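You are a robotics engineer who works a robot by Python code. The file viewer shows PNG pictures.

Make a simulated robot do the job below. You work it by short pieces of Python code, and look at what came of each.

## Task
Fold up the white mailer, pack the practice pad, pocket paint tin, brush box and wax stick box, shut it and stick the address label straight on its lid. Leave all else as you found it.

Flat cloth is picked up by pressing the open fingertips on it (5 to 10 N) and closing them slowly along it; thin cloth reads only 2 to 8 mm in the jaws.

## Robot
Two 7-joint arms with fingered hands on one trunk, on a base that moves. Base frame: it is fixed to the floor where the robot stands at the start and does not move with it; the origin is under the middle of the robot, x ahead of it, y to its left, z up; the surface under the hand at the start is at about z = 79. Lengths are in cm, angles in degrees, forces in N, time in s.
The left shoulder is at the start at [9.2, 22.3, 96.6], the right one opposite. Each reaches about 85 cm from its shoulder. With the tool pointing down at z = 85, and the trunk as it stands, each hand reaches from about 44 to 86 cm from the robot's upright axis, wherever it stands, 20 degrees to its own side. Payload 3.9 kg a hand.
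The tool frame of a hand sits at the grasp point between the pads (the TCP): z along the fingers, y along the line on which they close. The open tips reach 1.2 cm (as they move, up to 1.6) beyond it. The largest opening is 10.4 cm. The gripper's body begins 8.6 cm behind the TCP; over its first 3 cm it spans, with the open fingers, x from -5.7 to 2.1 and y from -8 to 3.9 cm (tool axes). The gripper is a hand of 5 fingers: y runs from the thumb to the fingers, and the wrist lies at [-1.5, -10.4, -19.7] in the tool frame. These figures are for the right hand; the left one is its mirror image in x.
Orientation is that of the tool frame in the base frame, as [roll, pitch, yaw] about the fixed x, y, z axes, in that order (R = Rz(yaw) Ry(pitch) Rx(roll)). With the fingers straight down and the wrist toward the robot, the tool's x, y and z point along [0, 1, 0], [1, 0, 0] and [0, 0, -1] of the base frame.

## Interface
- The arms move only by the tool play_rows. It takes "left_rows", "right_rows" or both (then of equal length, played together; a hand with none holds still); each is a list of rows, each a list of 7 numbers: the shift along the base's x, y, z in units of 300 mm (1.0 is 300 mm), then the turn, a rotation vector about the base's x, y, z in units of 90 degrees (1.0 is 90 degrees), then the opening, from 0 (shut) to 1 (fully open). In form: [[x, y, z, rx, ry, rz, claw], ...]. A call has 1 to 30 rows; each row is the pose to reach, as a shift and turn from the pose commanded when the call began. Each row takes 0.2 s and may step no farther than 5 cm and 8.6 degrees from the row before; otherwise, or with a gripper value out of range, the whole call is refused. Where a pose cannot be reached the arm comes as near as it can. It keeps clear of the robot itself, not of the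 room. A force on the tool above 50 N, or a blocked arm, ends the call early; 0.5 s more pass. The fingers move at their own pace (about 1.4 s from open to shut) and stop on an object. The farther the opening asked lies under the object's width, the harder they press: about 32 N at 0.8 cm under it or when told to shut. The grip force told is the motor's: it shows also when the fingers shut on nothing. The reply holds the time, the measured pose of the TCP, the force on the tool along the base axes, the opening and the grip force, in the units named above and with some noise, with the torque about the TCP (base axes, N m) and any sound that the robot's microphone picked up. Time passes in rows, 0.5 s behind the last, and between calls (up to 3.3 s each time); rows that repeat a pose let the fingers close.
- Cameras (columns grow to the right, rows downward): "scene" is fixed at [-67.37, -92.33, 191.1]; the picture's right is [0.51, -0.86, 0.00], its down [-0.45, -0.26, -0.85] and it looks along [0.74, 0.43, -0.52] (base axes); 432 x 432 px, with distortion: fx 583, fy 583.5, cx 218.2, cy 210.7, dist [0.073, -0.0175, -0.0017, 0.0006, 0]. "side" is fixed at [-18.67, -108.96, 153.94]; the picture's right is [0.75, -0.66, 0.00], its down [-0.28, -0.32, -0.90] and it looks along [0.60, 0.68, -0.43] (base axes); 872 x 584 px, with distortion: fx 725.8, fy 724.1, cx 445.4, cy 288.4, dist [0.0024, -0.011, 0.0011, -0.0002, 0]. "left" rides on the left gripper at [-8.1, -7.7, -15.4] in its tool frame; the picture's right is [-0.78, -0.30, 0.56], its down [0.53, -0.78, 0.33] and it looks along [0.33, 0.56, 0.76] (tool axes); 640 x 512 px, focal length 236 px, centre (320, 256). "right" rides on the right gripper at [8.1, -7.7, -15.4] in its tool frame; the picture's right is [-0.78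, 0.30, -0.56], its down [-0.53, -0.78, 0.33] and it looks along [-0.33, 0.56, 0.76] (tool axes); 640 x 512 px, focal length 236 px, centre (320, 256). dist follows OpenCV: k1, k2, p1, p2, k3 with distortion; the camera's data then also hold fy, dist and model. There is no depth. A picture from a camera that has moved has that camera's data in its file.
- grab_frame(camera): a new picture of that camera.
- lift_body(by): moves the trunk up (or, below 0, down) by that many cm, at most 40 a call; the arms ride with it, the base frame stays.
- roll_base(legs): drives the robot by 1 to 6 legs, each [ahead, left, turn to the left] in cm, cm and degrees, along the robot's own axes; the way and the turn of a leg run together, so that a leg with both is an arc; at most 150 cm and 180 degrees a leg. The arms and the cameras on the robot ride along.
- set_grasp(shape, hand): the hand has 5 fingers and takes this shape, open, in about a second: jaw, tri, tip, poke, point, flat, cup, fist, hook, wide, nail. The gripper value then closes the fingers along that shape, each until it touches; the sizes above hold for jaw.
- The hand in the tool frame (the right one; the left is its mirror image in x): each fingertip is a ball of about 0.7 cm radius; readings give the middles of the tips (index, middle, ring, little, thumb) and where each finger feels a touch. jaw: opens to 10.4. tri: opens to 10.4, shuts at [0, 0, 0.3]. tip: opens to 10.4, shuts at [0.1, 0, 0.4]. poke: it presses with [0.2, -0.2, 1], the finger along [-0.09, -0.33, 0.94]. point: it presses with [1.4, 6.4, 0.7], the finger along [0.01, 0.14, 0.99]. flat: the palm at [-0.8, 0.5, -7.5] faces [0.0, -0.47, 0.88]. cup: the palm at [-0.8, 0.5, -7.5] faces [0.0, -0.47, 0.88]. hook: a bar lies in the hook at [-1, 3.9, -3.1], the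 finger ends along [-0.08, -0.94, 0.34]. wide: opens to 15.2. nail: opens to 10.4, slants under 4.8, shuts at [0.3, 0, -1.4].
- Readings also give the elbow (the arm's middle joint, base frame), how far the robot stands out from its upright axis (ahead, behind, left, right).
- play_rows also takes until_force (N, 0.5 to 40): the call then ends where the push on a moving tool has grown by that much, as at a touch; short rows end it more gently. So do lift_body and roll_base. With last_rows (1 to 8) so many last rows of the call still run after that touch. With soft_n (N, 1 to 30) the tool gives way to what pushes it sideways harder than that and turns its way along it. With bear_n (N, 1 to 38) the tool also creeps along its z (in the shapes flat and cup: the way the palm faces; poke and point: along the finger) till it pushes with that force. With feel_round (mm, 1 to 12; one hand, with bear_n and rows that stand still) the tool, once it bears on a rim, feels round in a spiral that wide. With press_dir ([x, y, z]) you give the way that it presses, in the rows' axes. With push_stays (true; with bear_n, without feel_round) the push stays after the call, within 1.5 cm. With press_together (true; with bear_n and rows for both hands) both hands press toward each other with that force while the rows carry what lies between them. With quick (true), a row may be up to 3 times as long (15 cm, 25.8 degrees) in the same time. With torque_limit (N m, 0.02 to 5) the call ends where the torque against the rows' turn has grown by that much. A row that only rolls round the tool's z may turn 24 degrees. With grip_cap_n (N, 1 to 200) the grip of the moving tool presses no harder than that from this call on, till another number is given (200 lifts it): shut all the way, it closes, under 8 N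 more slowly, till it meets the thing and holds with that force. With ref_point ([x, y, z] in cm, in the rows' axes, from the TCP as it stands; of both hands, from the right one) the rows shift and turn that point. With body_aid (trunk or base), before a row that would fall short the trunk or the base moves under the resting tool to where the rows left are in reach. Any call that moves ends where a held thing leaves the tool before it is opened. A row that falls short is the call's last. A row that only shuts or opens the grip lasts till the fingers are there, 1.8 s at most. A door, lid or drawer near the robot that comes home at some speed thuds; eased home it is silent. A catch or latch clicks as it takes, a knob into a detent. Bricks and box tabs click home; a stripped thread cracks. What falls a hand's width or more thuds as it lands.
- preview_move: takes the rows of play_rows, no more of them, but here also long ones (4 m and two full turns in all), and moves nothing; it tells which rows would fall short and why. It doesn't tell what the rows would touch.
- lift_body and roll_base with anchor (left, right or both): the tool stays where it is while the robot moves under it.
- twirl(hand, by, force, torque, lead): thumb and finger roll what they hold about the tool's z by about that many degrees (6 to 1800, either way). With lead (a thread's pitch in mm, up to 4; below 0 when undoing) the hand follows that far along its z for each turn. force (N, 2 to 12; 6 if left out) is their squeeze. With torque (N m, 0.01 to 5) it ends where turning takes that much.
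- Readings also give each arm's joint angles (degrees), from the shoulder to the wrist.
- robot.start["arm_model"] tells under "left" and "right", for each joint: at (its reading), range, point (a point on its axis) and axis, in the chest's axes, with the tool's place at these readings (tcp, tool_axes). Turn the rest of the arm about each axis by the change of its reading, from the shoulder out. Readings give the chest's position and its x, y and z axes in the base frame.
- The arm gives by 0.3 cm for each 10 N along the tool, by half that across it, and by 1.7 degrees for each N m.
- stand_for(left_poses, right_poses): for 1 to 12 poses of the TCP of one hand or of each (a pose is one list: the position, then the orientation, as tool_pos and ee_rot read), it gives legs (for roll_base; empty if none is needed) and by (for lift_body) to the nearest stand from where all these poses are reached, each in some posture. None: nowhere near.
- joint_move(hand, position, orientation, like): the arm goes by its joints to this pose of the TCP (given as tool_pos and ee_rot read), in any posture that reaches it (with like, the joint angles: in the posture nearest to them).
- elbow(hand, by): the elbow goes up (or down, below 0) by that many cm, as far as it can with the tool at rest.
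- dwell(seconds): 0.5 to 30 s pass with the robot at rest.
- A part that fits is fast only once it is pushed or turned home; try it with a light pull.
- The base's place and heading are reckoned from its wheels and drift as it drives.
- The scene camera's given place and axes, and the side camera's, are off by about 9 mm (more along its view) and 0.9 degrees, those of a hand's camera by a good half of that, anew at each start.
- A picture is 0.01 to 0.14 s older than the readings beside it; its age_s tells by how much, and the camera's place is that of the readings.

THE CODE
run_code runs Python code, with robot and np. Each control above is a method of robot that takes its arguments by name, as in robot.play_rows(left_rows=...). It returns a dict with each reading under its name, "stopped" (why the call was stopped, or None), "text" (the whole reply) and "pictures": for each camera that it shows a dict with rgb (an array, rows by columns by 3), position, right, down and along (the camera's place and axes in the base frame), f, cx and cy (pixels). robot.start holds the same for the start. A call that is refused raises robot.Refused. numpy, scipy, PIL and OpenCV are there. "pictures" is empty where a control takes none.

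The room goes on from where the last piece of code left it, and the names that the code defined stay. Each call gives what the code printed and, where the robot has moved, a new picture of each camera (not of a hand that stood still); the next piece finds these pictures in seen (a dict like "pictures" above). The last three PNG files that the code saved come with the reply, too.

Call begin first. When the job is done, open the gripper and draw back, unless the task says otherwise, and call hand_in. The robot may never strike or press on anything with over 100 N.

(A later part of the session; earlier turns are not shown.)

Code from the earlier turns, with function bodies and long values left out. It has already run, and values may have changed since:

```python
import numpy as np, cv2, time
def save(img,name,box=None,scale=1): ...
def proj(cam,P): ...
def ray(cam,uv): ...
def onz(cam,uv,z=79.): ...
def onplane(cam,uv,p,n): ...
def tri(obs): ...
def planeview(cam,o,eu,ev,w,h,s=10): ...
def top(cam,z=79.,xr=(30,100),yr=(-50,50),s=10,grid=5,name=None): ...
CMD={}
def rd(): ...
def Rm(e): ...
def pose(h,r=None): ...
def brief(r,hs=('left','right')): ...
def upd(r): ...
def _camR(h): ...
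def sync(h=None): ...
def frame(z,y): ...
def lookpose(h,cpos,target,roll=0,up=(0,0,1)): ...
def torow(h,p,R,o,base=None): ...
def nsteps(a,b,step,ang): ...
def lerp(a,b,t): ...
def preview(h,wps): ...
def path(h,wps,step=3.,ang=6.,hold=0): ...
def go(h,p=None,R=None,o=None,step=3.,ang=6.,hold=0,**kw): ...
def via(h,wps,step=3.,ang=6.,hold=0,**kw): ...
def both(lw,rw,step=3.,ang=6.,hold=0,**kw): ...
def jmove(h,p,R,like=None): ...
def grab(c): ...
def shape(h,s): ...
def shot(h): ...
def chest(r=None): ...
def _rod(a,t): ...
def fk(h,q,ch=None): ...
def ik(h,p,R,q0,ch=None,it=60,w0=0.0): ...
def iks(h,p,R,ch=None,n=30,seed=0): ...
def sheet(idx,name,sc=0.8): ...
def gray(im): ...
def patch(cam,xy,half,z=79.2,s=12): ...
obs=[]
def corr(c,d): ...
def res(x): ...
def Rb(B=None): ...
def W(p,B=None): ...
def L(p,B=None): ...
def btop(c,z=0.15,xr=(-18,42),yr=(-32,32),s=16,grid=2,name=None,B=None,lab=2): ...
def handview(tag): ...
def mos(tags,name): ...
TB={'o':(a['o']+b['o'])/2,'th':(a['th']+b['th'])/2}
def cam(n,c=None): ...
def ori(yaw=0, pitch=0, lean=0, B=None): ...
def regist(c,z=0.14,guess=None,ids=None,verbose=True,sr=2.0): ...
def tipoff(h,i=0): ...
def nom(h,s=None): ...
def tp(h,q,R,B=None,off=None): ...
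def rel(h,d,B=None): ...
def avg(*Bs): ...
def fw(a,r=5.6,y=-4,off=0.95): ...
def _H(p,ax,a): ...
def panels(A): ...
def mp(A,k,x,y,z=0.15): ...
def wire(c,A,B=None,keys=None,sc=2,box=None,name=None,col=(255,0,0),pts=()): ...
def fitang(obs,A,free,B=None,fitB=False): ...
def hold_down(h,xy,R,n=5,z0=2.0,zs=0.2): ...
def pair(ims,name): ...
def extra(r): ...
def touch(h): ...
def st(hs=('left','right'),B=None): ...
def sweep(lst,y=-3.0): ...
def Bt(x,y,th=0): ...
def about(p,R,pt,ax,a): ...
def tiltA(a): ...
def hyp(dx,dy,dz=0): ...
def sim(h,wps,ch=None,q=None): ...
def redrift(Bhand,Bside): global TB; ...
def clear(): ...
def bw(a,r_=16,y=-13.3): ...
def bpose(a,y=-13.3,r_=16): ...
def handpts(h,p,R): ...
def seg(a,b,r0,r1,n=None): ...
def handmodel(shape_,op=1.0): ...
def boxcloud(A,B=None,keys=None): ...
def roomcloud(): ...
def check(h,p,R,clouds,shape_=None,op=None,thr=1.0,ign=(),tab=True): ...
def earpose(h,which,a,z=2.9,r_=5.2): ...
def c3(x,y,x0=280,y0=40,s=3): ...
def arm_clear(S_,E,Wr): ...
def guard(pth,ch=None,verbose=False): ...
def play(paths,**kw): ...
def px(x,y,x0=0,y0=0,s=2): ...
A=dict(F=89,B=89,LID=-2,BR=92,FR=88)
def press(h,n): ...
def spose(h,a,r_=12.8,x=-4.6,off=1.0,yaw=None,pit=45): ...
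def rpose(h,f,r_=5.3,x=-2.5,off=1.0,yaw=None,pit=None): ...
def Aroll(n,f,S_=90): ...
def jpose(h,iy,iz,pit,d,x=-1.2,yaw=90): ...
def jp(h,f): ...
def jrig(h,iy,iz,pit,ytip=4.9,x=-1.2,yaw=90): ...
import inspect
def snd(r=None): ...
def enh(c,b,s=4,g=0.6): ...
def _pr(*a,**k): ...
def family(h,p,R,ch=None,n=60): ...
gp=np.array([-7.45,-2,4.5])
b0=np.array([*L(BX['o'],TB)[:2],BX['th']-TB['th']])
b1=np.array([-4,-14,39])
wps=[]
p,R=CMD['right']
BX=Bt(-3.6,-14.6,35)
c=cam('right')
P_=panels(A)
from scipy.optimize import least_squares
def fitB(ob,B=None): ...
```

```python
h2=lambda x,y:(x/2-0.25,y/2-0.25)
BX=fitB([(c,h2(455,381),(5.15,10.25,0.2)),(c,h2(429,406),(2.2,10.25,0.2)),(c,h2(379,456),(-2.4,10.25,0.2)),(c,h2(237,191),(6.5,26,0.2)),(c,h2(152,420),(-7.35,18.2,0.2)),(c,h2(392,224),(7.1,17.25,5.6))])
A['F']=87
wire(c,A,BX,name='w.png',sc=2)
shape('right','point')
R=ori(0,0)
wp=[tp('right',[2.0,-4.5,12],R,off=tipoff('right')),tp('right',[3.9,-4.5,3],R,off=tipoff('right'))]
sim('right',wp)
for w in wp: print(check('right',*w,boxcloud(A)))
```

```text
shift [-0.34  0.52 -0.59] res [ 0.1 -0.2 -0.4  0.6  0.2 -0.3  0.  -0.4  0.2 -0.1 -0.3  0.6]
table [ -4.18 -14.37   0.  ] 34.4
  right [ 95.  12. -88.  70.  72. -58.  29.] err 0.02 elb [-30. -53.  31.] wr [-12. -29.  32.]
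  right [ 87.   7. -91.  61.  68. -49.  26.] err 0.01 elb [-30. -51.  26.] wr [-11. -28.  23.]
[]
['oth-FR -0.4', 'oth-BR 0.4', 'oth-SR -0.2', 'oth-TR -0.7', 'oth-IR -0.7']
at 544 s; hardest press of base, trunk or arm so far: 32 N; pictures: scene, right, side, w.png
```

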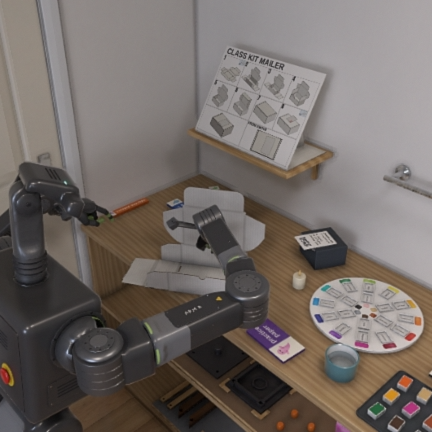

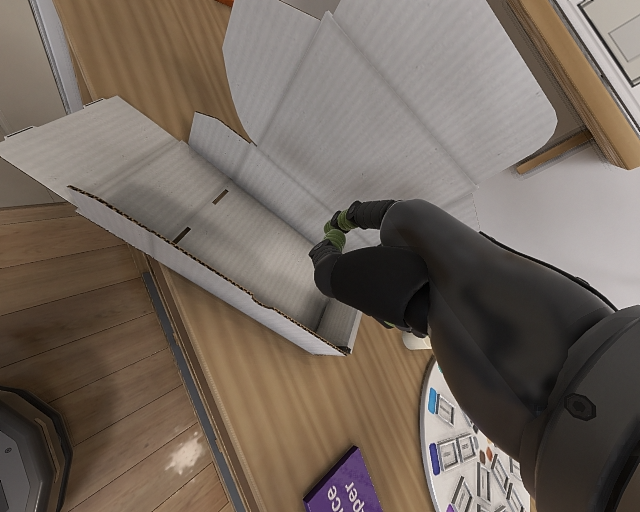

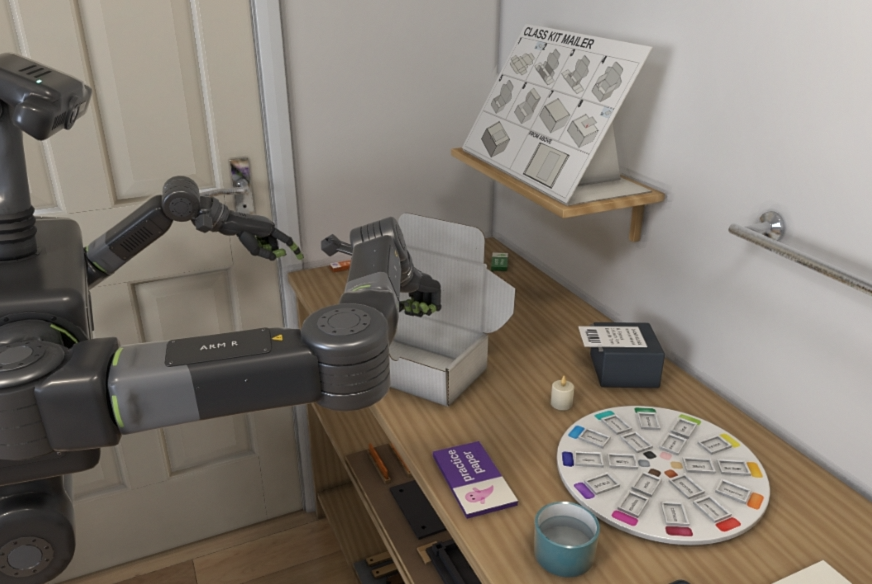

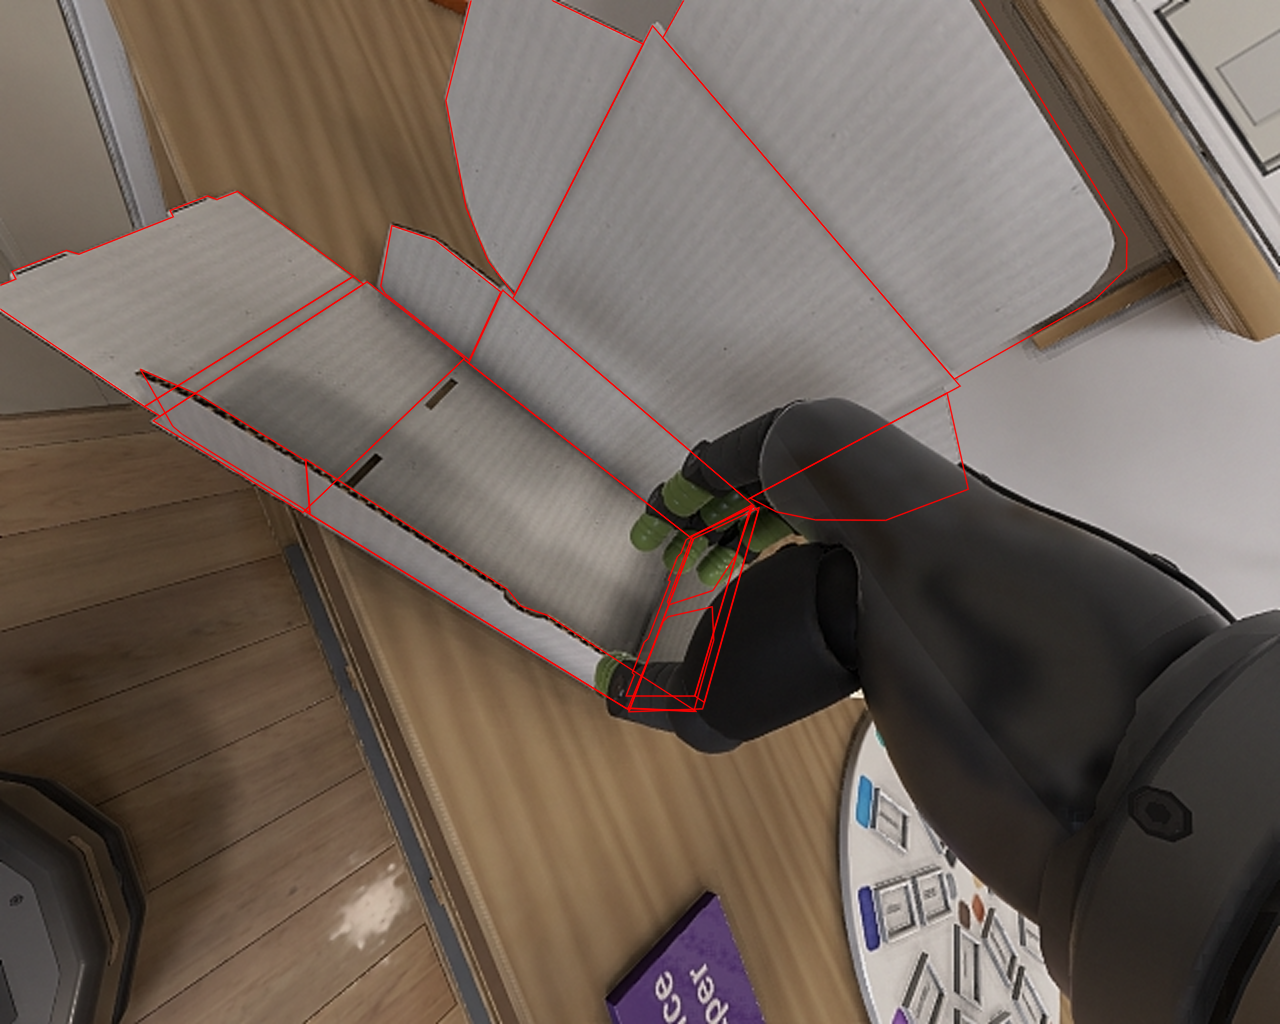

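```python
R=ori(0,-2)
for w in [tp('right',[3.0,-2.4,12],R,off=tipoff('right')),tp('right',[3.9,-2.4,0.8],R,off=tipoff('right'))]: print(check('right',*w,boxcloud(A)))
via('right',[tp('right',[3.0,-2.4,12],R,off=tipoff('right'))],step=2)
hold_down('right',[3.9,-2.4],R,n=10.5)
for wh in 'BF':
    for a in (-14,20,60,100,132):
        A2=dict(A);A2[wh+'L']=max(a-2,0)
        if wh=='F':A2['BL']=90
        print(wh,a,check('left',*earpose('left',wh,a),boxcloud(A2),shape_='point'))
```

```text
[]
['itip-base 0.0', 'itip-table 0.1']
right tcp [-2.63 -3.57  0.9 ] idx [ 3.66 -2.13  0.79] thb [ 0.52 -1.75  3.58] F [-2.3 -1.   9.4] w 9.6 g 0.0 elb [-30. -50.  25.] q [ 85   6 -93  61  66 -48  30] touch: [[1.5, 6.73, 0.5], -, -, -, -]
B -14 []
B 20 ['itip-BL 0.1', 'idx-BL 0.1']
B 60 ['itip-BL 0.1', 'idx-BL 0.4']
B 100 ['itip-BL 0.0', 'idx-BL 0.7']
B 132 ['itip-BL -0.0', 'idx-BL 0.7']
F -14 []
F 20 ['itip-FL -0.2', 'idx-FL 0.4']
F 60 ['itip-FL -0.1', 'idx-FL 0.6']
F 100 ['itip-FL 0.1', 'idx-FL 0.6']
F 132 ['itip-FL 0.2', 'idx-FL 0.5']
at 551 s; hardest press of base, trunk or arm so far: 32 N; pictures: scene, right, side
```

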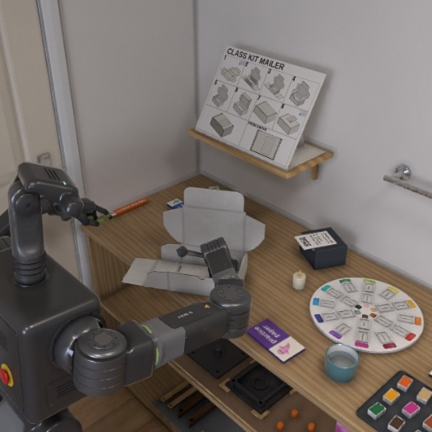

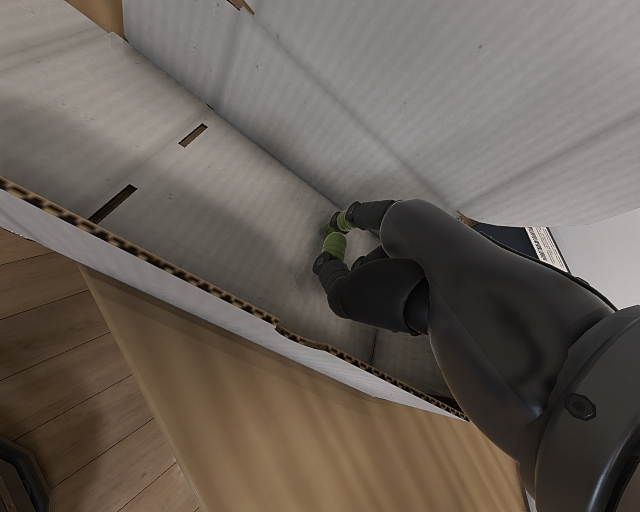

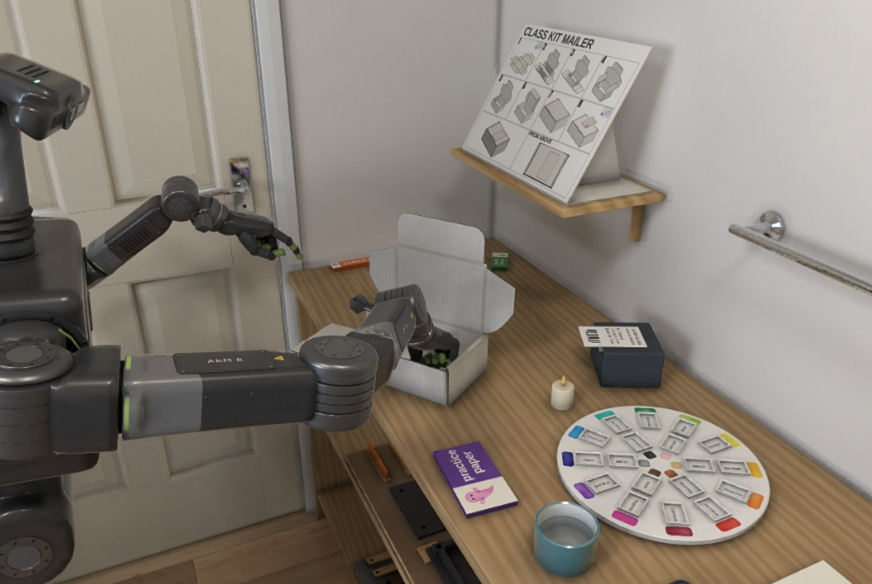

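```python
p0,R0=earpose('left','B',-14)
pre=(p0+Rb(BX).apply([0.5,8,2.5]),R0)
sim('left',[pre,(p0,R0)])
via('left',[pre],step=2.5,ang=6)
via('left',[(p0,R0)],step=1.5)
st(['left'],BX);clear()
via('left',[earpose('left','B',a) for a in range(-8,133,7)],step=0.8,ang=3,hold=3)
st(['left','right'],BX);clear()
```

```text
left [ 44.  54. -18.  70.  91. -78. -57.] err 0.0 elb [-49.  22.  17.] wr [-19.  27.  23.]
  left [ 49.  45. -23.  68.  84. -73. -53.] err 0.0 elb [-45.  19.  15.] wr [-15.  20.  20.]
left tcp [10.02 21.66  2.1 ] idx [ 9.22 15.44  2.95] thb [ 8.43 18.8   5.2 ] F [-0.7 -0.6  0.2] w 9.59 g 0.1 elb [-45.  18.  14.] q [ 46  43 -18  70  81 -76 -52] 
left arm axis to handle 19.1 to door 24.3
left tcp [ 0.32 13.25  0.57] idx [2.42 7.81 3.06] thb [-0.18 10.76  4.3 ] F [-0.7  1.2  0.2] w 9.6 g 0.0 elb [-55.  13.   4.] q [ 17  31  -9 109  37 -52  -2] touch: [[-1.16, 6.87, 0.48], -, -, -, -]
right tcp [-2.62 -3.49  0.91] idx [ 3.66 -2.04  0.8 ] thb [ 0.53 -1.67  3.59] F [-1.5 -0.5  9.4] w 0.03 g 0.1 elb [-30. -50.  26.] q [ 86   5 -93  61  66 -48  30] touch: [[1.43, 6.67, 0.44], -, -, -, -]
left arm axis to handle 33.3 to door 31.9
at 563 s; hardest press of base, trunk or arm so far: 32 N; pictures: scene, right, left, side
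```

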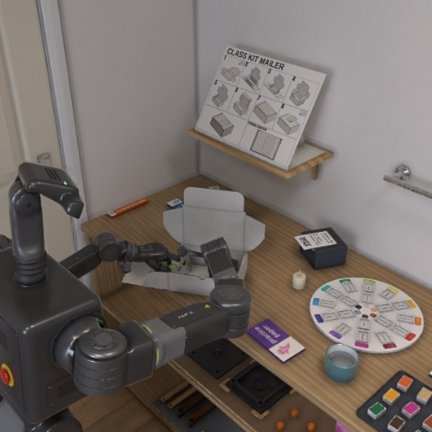

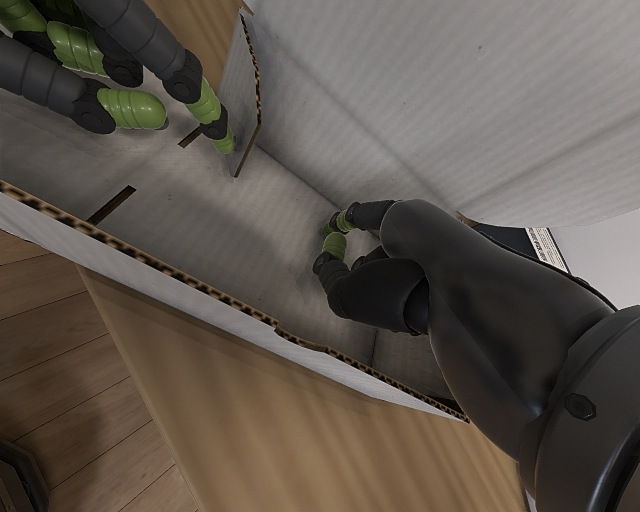

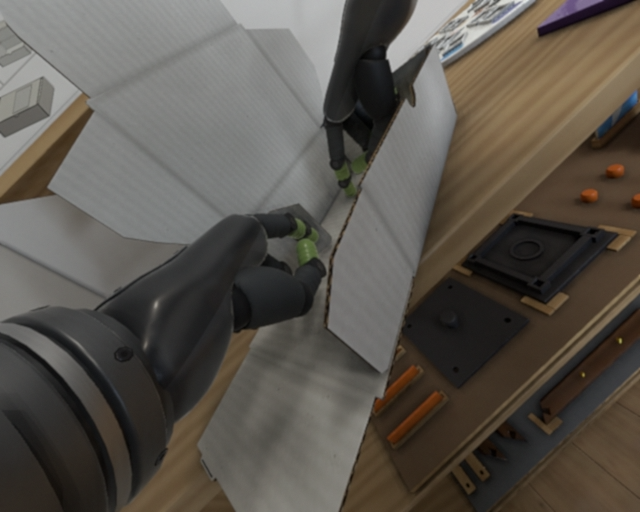

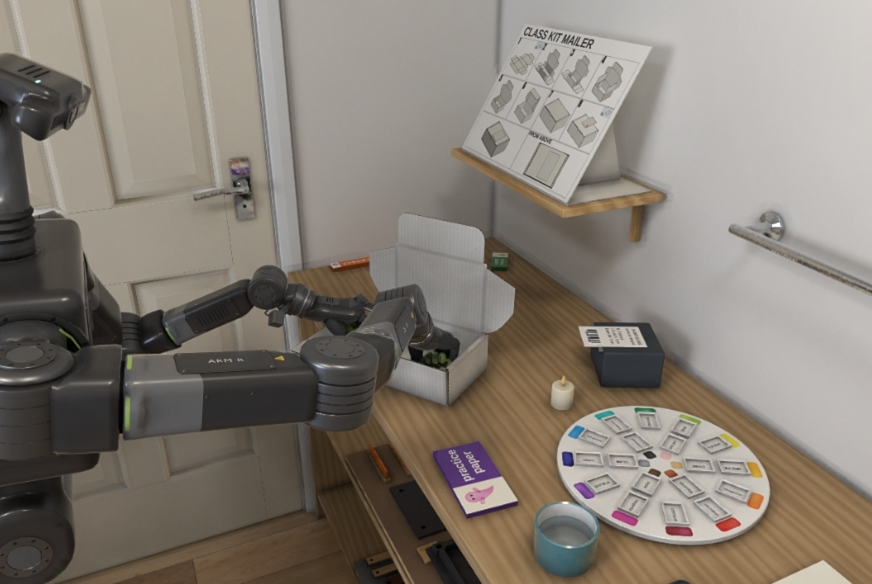

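```python
via('left',[earpose('left','B',a) for a in (115,100,85,72)],step=1.0,ang=4)
off=tipoff('left')
w1=tp('left',[1.5,20.5,4.5],ori(-55,22),off=off);w2=tp('left',[-10,20.5,4.0],ori(-38,22),off=off)
w3=earpose('left','F',-14)
sim('left',[w1,w2,w3])
via('left',[w1,w2,w3],step=2,ang=5)
st(['left'],BX)
via('left',[earpose('left','F',a) for a in range(-8,133,7)],step=0.8,ang=3,hold=3)
st(['left','right'],BX);clear()
via('left',[earpose('left','F',a) for a in (115,100,85,72)],step=1.0,ang=4)
via('left',[tp('left',[-2,19,5],ori(-55,25),off=off)],step=2)
A['FL']=90;A['BL']=90
c=cam('left');wire(c,A,BX,name='w.png',sc=2)
```

```text
left [ -3.  49.   7. 117.  57. -46.  -6.] err 0.0 elb [-64.  21.  10.] wr [-35.  14.  17.]
  left [-19.  25.   5. 144.  13. -59.  16.] err 0.57 elb [-73.  10.   4.] wr [-46.   2.  16.]
  left [ -9.  16.  -7. 140.  -2. -66.  17.] err 0.0 elb [-69.   5.   0.] wr [-44.  -4.  15.]
  >> left hand out of reach, approached as far as the arm can: row 11 (row 11: joint 4 at its end (1 is at the shoulder); short by 1.2 cm and 2.0 degrees)
left tcp [-12.42  25.42   1.72] idx [-8.92 20.63  4.11] thb [-12.18  22.82   5.39] F [ 0.7 -0.2 -0.4] w 0.0 g 0.0 elb [-72.  10.   4.] q [-18  25   8 144  17 -59  13] 
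left tcp [-3.79 13.63  0.52] idx [-2.62  7.8   2.88] thb [-4.64 11.15  4.19] F [ 0.2  0.7 -0.4] w 9.62 g 0.0 elb [-56.  15.   5.] q [ 15  36 -11 113  48 -53  -8] touch: [[-1.75, 6.84, 0.48], -, -, -, -]
right tcp [-2.59 -3.5   0.89] idx [ 3.69 -2.05  0.78] thb [ 0.56 -1.68  3.57] F [-0.4 -0.2  9.4] w 9.57 g 0.1 elb [-30. -50.  26.] q [ 86   5 -93  61  66 -48  30] touch: [[1.46, 6.71, 0.52], -, -, -, -]
left arm axis to handle 32.3 to door 29.7
at 578 s; hardest press of base, trunk or arm so far: 32 N; pictures: scene, left, side, w.png
```

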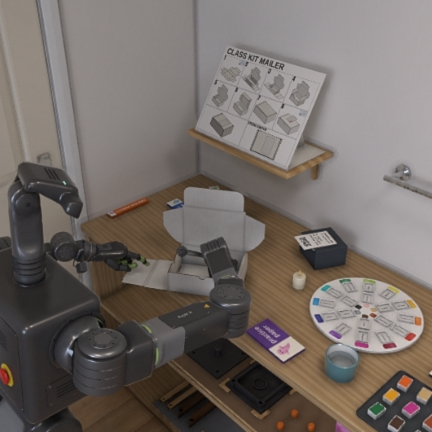

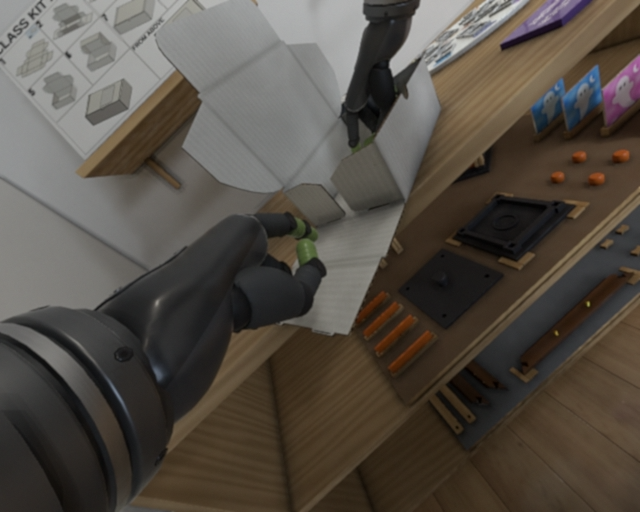

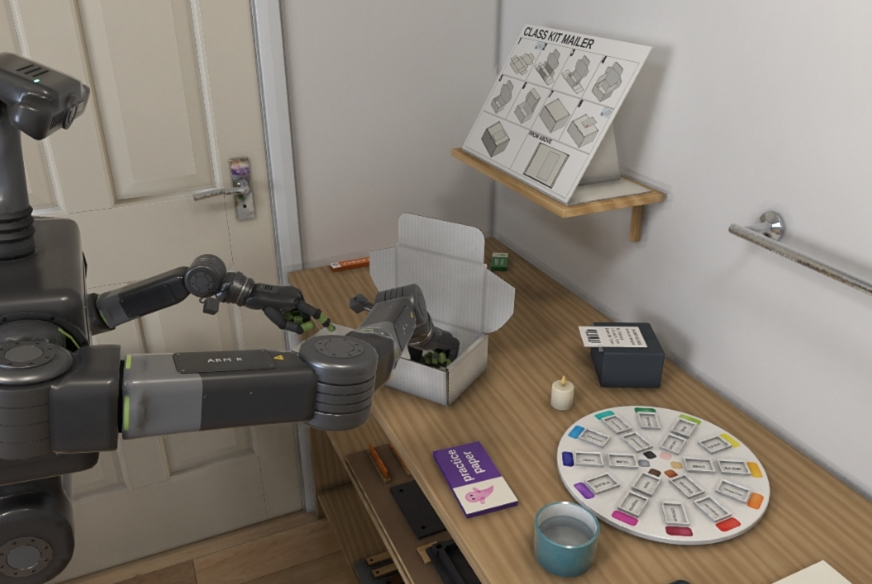

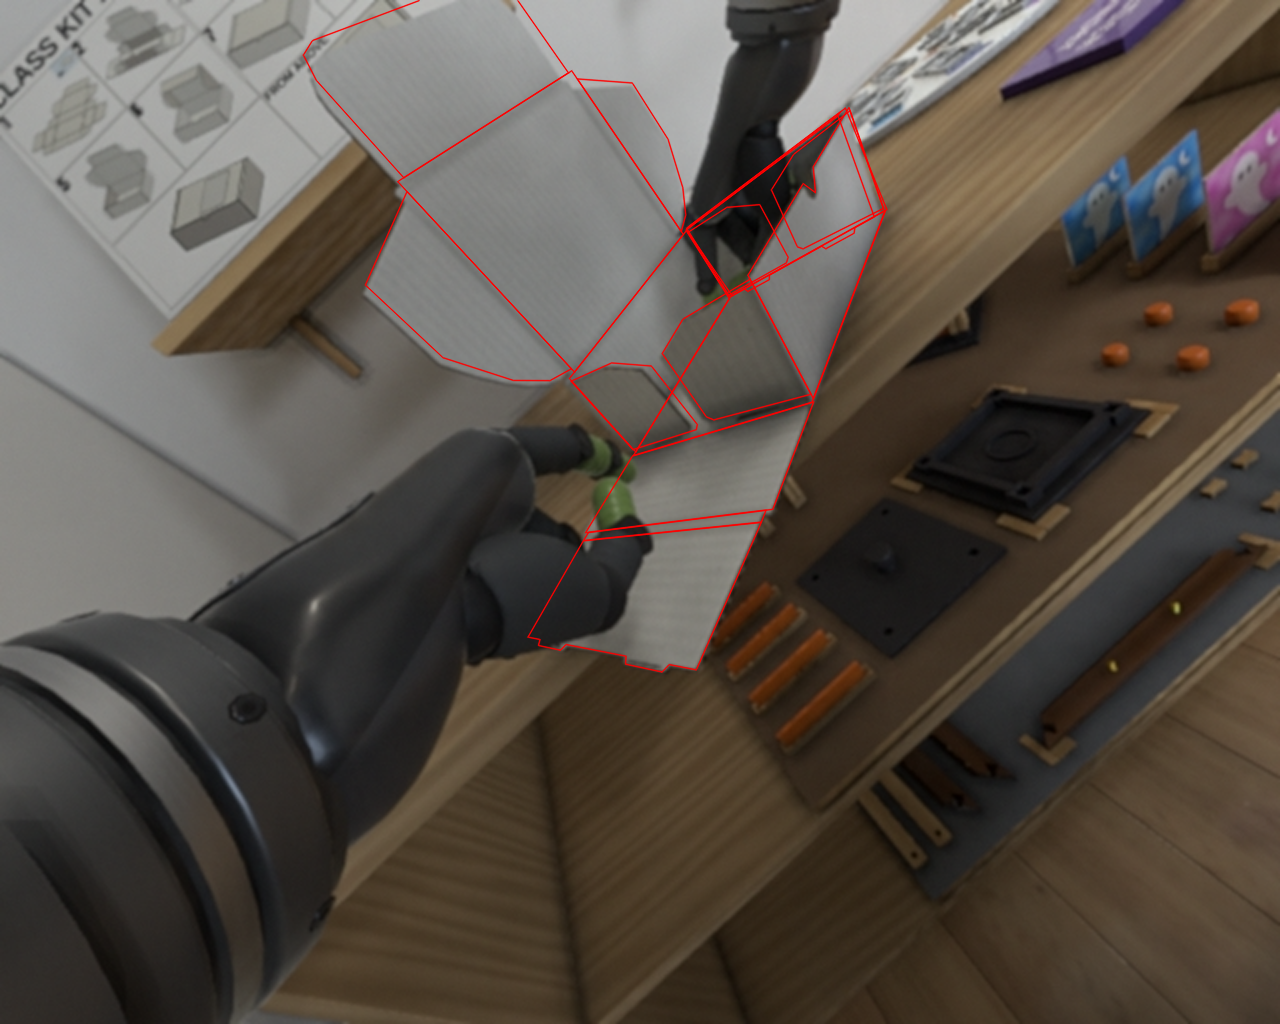

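```python
c=cam('right');wire(c,A,BX,keys=['FL','BL','SL','F','B'],name='w.png',sc=2)
w1=tp('left',[-4.6,28.8,3.5],ori(-55,40),off=off);w2=tp('left',[-4.6,28.8,-4.5],ori(-52,45),off=off);w3=spose('left',-13)
sim('left',[w1,w2,w3]+[spose('left',a) for a in (0,20,40,60,80,95)])
for w in(w1,w2,w3):print(check('left',*w,boxcloud(A)))
print(preview('left',[w1,w2,w3]+[spose('left',a) for a in (0,20,40,60,80,95)])['text'][:300])
```

```text
left [-34.  38.  24. 118. 108. -23. -66.] err 0.02 elb [-77.  17.  11.] wr [-47.  18.   8.]
  left [-24.  19.  23. 102. 116. -34. -94.] err 0.02 elb [-76.   8.   4.] wr [-48.  17.  -2.]
  left [-21.  20.  13. 107. 107. -22. -86.] err 0.01 elb [-75.   8.   3.] wr [-45.  12.  -2.]
  left [-24.  26.  13. 113. 104. -17. -78.] err 0.01 elb [-75.  11.   5.] wr [-45.  12.   1.]
  left [-25.  36.  13. 117. 104. -16. -67.] err 0.02 elb [-74.  16.   8.] wr [-44.  14.   6.]
  left [-24.  46.  12. 120. 102. -14. -57.] err 0.01 elb [-72.  20.  11.] wr [-42.  14.  10.]
  left [-17.  58.   4. 121.  96.  -9. -43.] err 0.03 elb [-67.  24.  15.] wr [-39.  13.  13.]
  left [ -3.  62.  -9. 120.  83.  -9. -26.] err 0.03 elb [-63.  25.  16.] wr [-36.  11.  15.]
  left [  7.  56. -13. 118.  75. -16. -21.] err 0.02 elb [-60.  23.  13.] wr [-33.   9.  15.]
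[]
[]
['idx-IL 0.3']
every row is in reach
left fingertips at the last pose, as now bent (base frame): [[48.4, -9.2, 92.0], [44.8, -0.6, 91.2], [45.6, 0.8, 91.4], [46.4, 1.7, 91.7], [45.6, -6.1, 91.7]]
every row is in reach
left fingertips at the last pose, as now bent (base frame): [[48.4, -9.2, 92.0], [44.8, -0.6, 91.2], [45.6, 0.8, 91.4], [46.4, 1.7, 91.7], [45.6, -6.1, 91.7]]
at 578 s; hardest press of base, trunk or arm so far: 32 N; pictures: scene, side, w.png
```

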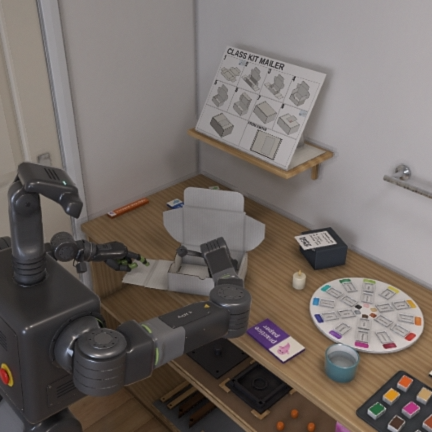

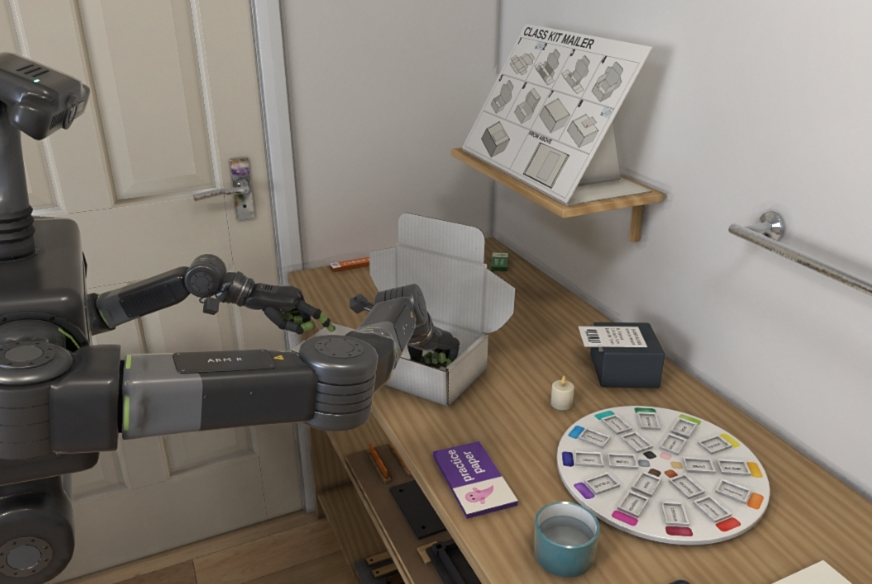

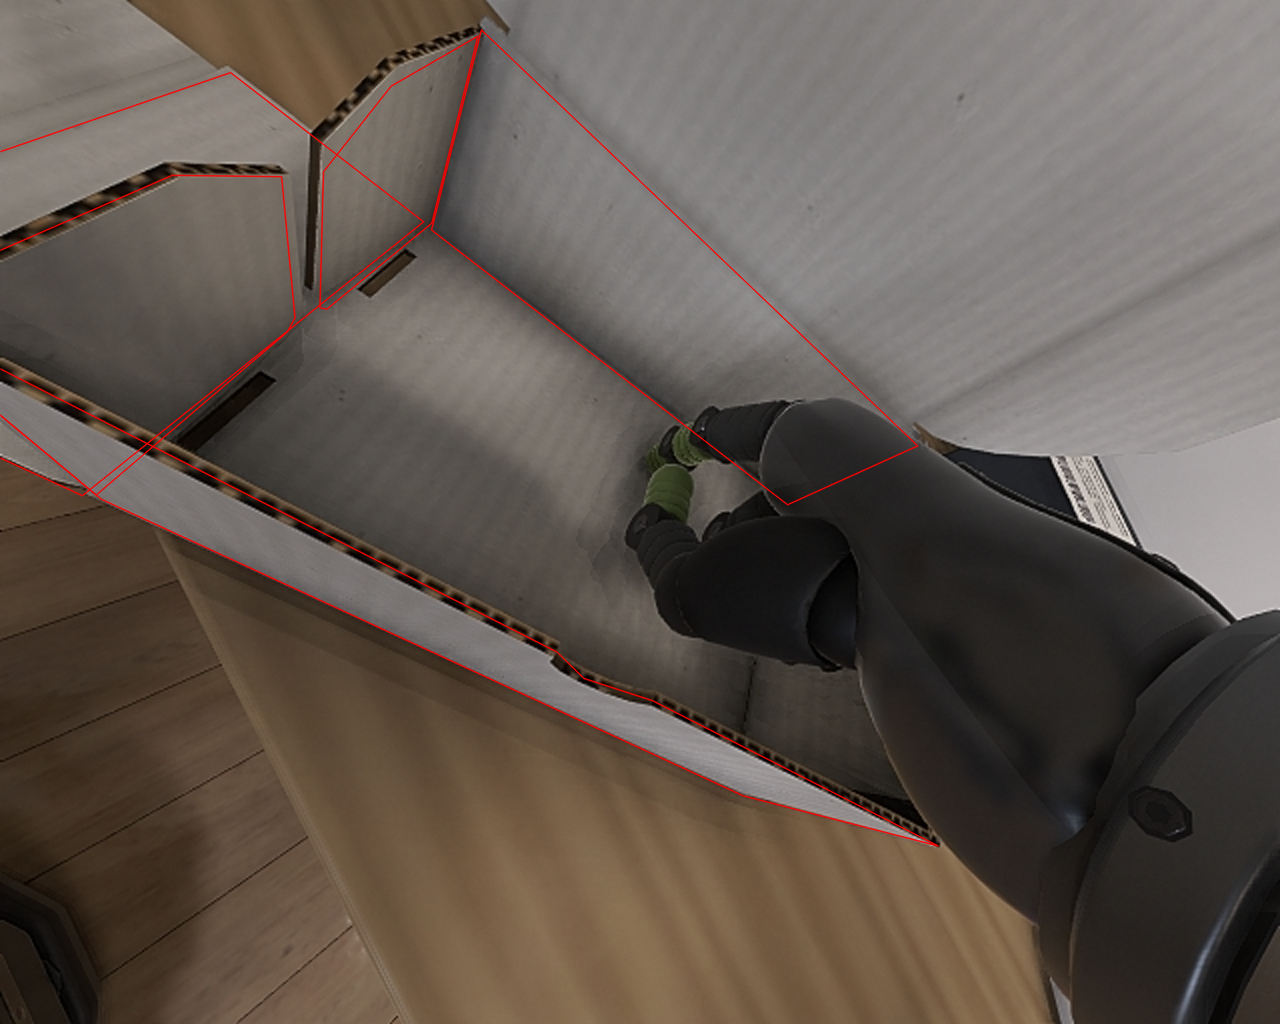

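```python
via('left',[w1,w2],step=2,ang=5)
via('left',[w3],step=1.2)
st(['left'],BX)
via('left',[spose('left',a) for a in range(-8,41,6)],step=0.9,ang=3)
st(['left'],BX)
via('left',[spose('left',a) for a in list(range(46,93,6))+[95]],step=0.9,ang=3,hold=2)
st(['left','right'],BX);clear()
A.update(SL=90,TL=0,IL=0,BL=90)
c=cam('right');wire(c,A,BX,keys=['FL','BL','SL','TL','IL','F','B'],name='w.png',sc=2)
```

```text
left tcp [-6.44 27.39 -7.98] idx [-4.63 23.18 -3.6 ] thb [-7.64 25.99 -3.86] F [1.  0.2 0. ] w 9.62 g 0.1 elb [-74.   7.   3.] q [-22  19  14 108 105 -23 -84] 
left tcp [-5.58 25.84  3.05] idx [-4.59 21.23  7.49] thb [-7.01 24.65  7.16] F [ 0.3  0.6 -1.6] w 0.01 g 0.1 elb [-72.  19.  11.] q [-24  45  13 121  99 -16 -54] touch: [[-1.93, 6.91, -0.32], -, -, -, -]
left tcp [-4.77 15.42  8.55] idx [-4.61 10.72 13.  ] thb [-6.4  14.51 12.66] F [0.2 0.2 0.4] w 0.01 g 0.1 elb [-61.  22.  11.] q [  5  52  -8 118  76 -20 -24] touch: [[-1.88, 6.81, 0.49], -, -, -, -]
right tcp [-2.56 -3.59  0.88] idx [ 3.7  -2.17  0.9 ] thb [ 0.58 -1.77  3.56] F [-0.5 -0.6  9.1] w 9.59 g 0.0 elb [-30. -50.  26.] q [ 86   6 -93  61  66 -48  30] touch: [[1.41, 6.61, 0.51], -, -, -, -]
left arm axis to handle 27.7 to door 22.8
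at 590 s; hardest press of base, trunk or arm so far: 32 N; pictures: scene, right, left, side, w.png
```

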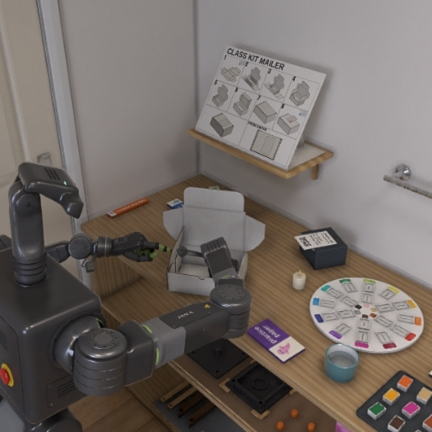

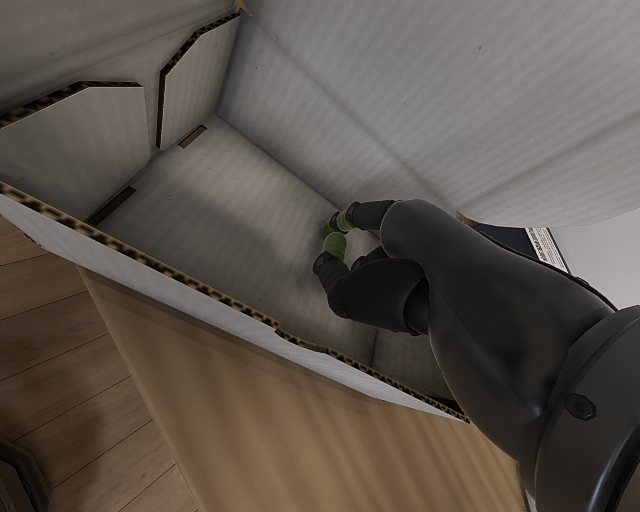

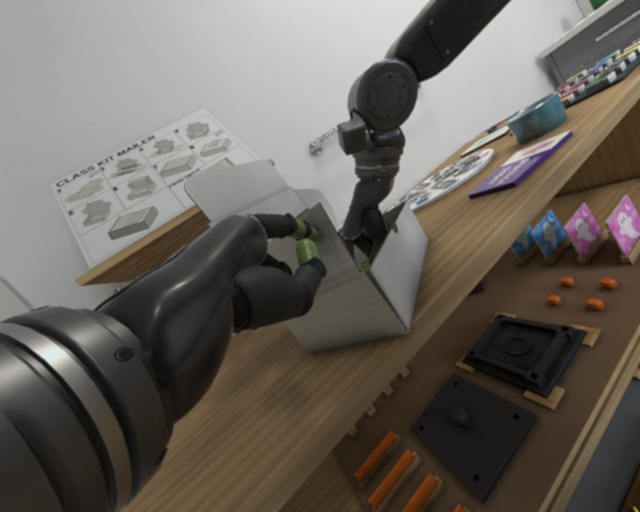

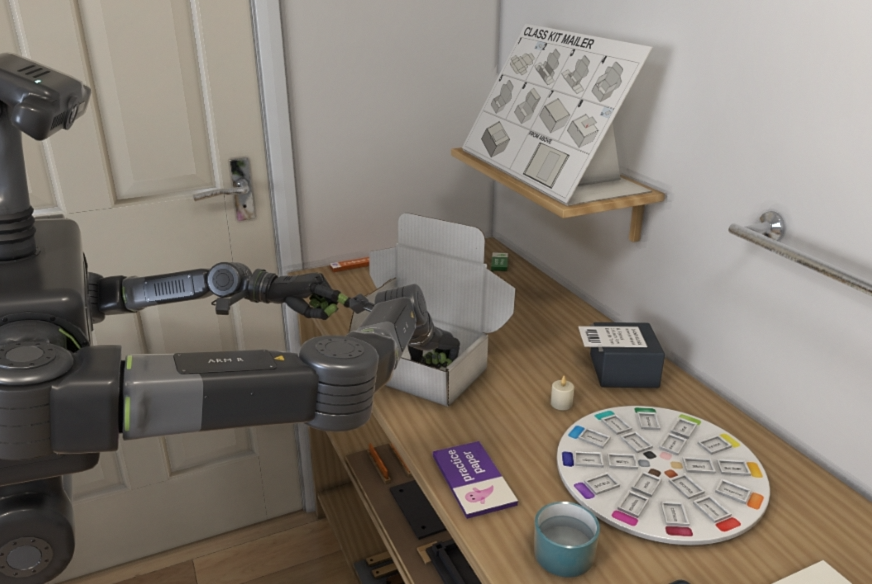

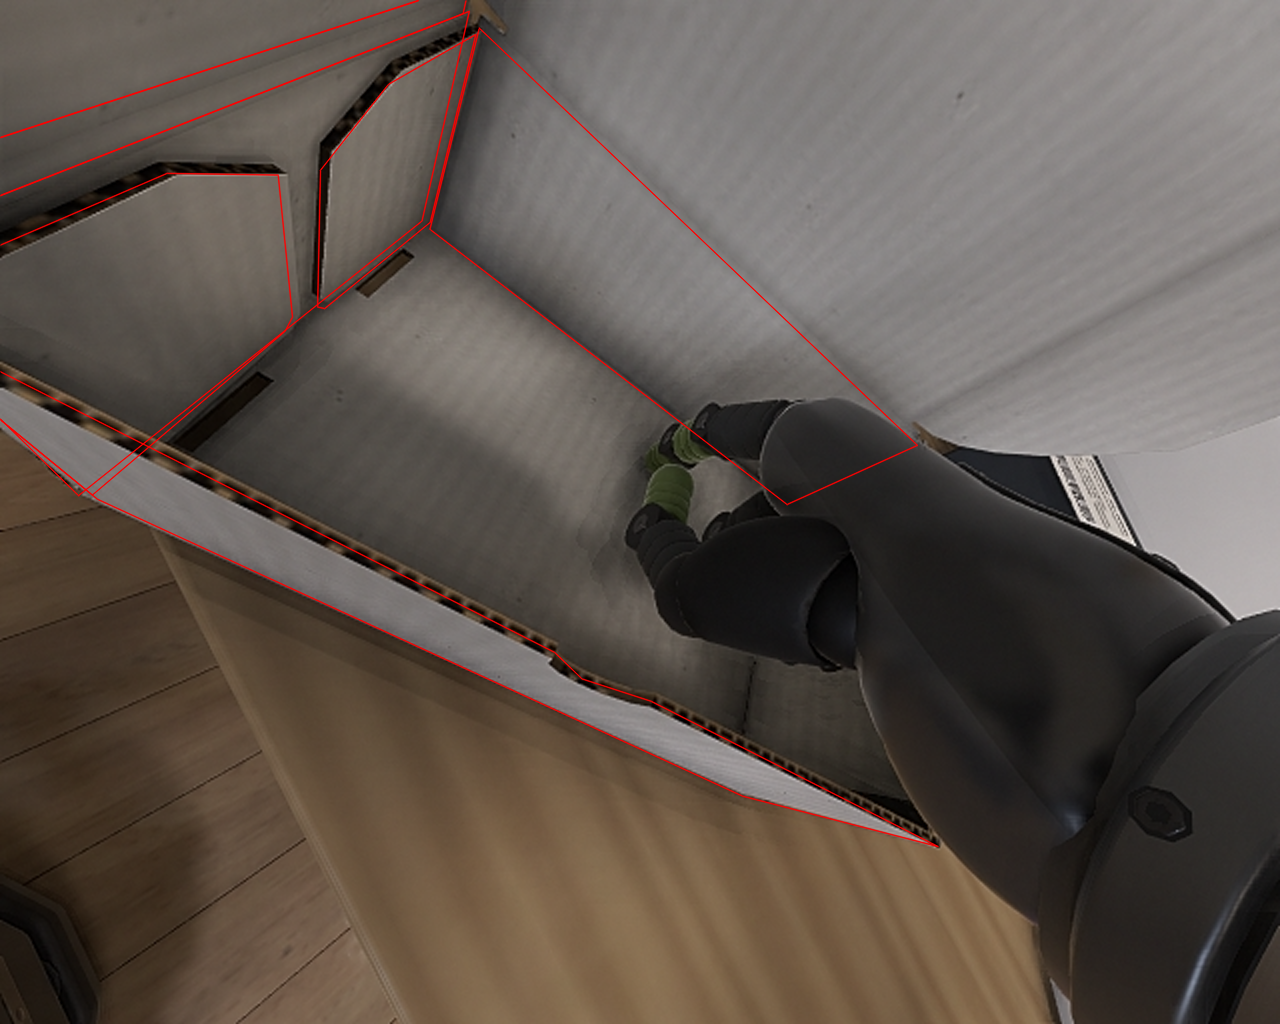

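```python
fs=[15,25,35,45,55,65,75,85,95]
sim('left',[rpose('left',f,x=-2.2) for f in fs[::2]])
for f in (15,55,95):
    A2=dict(A);A2.update(Aroll('L',f));print(f,check('left',*rpose('left',f,x=-2.2),boxcloud(A2)))
A2=dict(A);A2.update(Aroll('L',95));print('jaw',check('left',*rpose('left',95,x=-2.2),boxcloud(A2),shape_='jaw',op=1))
via('left',[rpose('left',15,x=-4.2)]+[rpose('left',f,x=np.interp(f,[15,55],[-4.2,-2.2])) for f in fs[1:5]],step=0.6,ang=3)
st(['left'],BX)
via('left',[rpose('left',f,x=-2.2) for f in fs[5:]],step=0.6,ang=3,hold=2)
st(['left','right'],BX);clear()
A.update(Aroll('L',95))
c=cam('right');wire(c,A,BX,keys=['FL','BL','SL','TL','IL','F','B'],name='w.png',sc=2)
```

```text
left [ 12.  54. -12. 113.  85. -23. -30.] err 0.02 elb [-58.  22.  12.] wr [-31.  11.  16.]
  left [ 23.  54. -18. 109.  85. -34. -27.] err 0.03 elb [-55.  22.  13.] wr [-28.  10.  19.]
  left [ 34.  52. -25. 104.  85. -45. -27.] err 0.02 elb [-51.  22.  14.] wr [-24.  10.  21.]
  left [ 46.  49. -32.  99.  82. -59. -24.] err 0.02 elb [-47.  20.  16.] wr [-21.   8.  24.]
  left [ 55.  46. -39.  96.  76. -70. -18.] err 0.02 elb [-44.  19.  17.] wr [-18.   5.  26.]
15 ['itip-IL 0.3']
55 ['itip-IL -0.0']
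95 ['itip-IL -0.2']
jaw ['itip-IL -0.4', 'idx-IL 0.8', 'oth-IL -0.6']
left tcp [-1.5  12.84  8.55] idx [-2.06  7.07 11.43] thb [-3.08 11.04 12.37] F [-0.6  2.4  0.7] w 0.01 g 0.1 elb [-51.  21.  14.] q [ 33  52 -23 105  84 -47 -27] touch: [[-1.66, 6.74, 0.52], -, -, -, -]
left tcp [-1.28 11.63  7.62] idx [-2.12  5.32  8.14] thb [-2.86  8.59 10.55] F [1.  0.  1.7] w 9.61 g 0.0 elb [-44.  18.  17.] q [ 53  45 -37  97  74 -71 -18] touch: [[-1.35, 6.07, 0.6], -, -, -, -]
right tcp [-2.55 -3.59  0.89] idx [ 3.68 -2.24  0.76] thb [ 0.6  -1.78  3.57] F [-1.8 -0.3  9.6] w 0.0 g 0.0 elb [-30. -49.  26.] q [ 86   6 -93  62  66 -48  30] touch: [[1.48, 6.67, 0.48], -, -, -, -]
left arm axis to handle 22.9 to door 26.0
at 595 s; hardest press of base, trunk or arm so far: 32 N; pictures: scene, right, left, side, w.png
```

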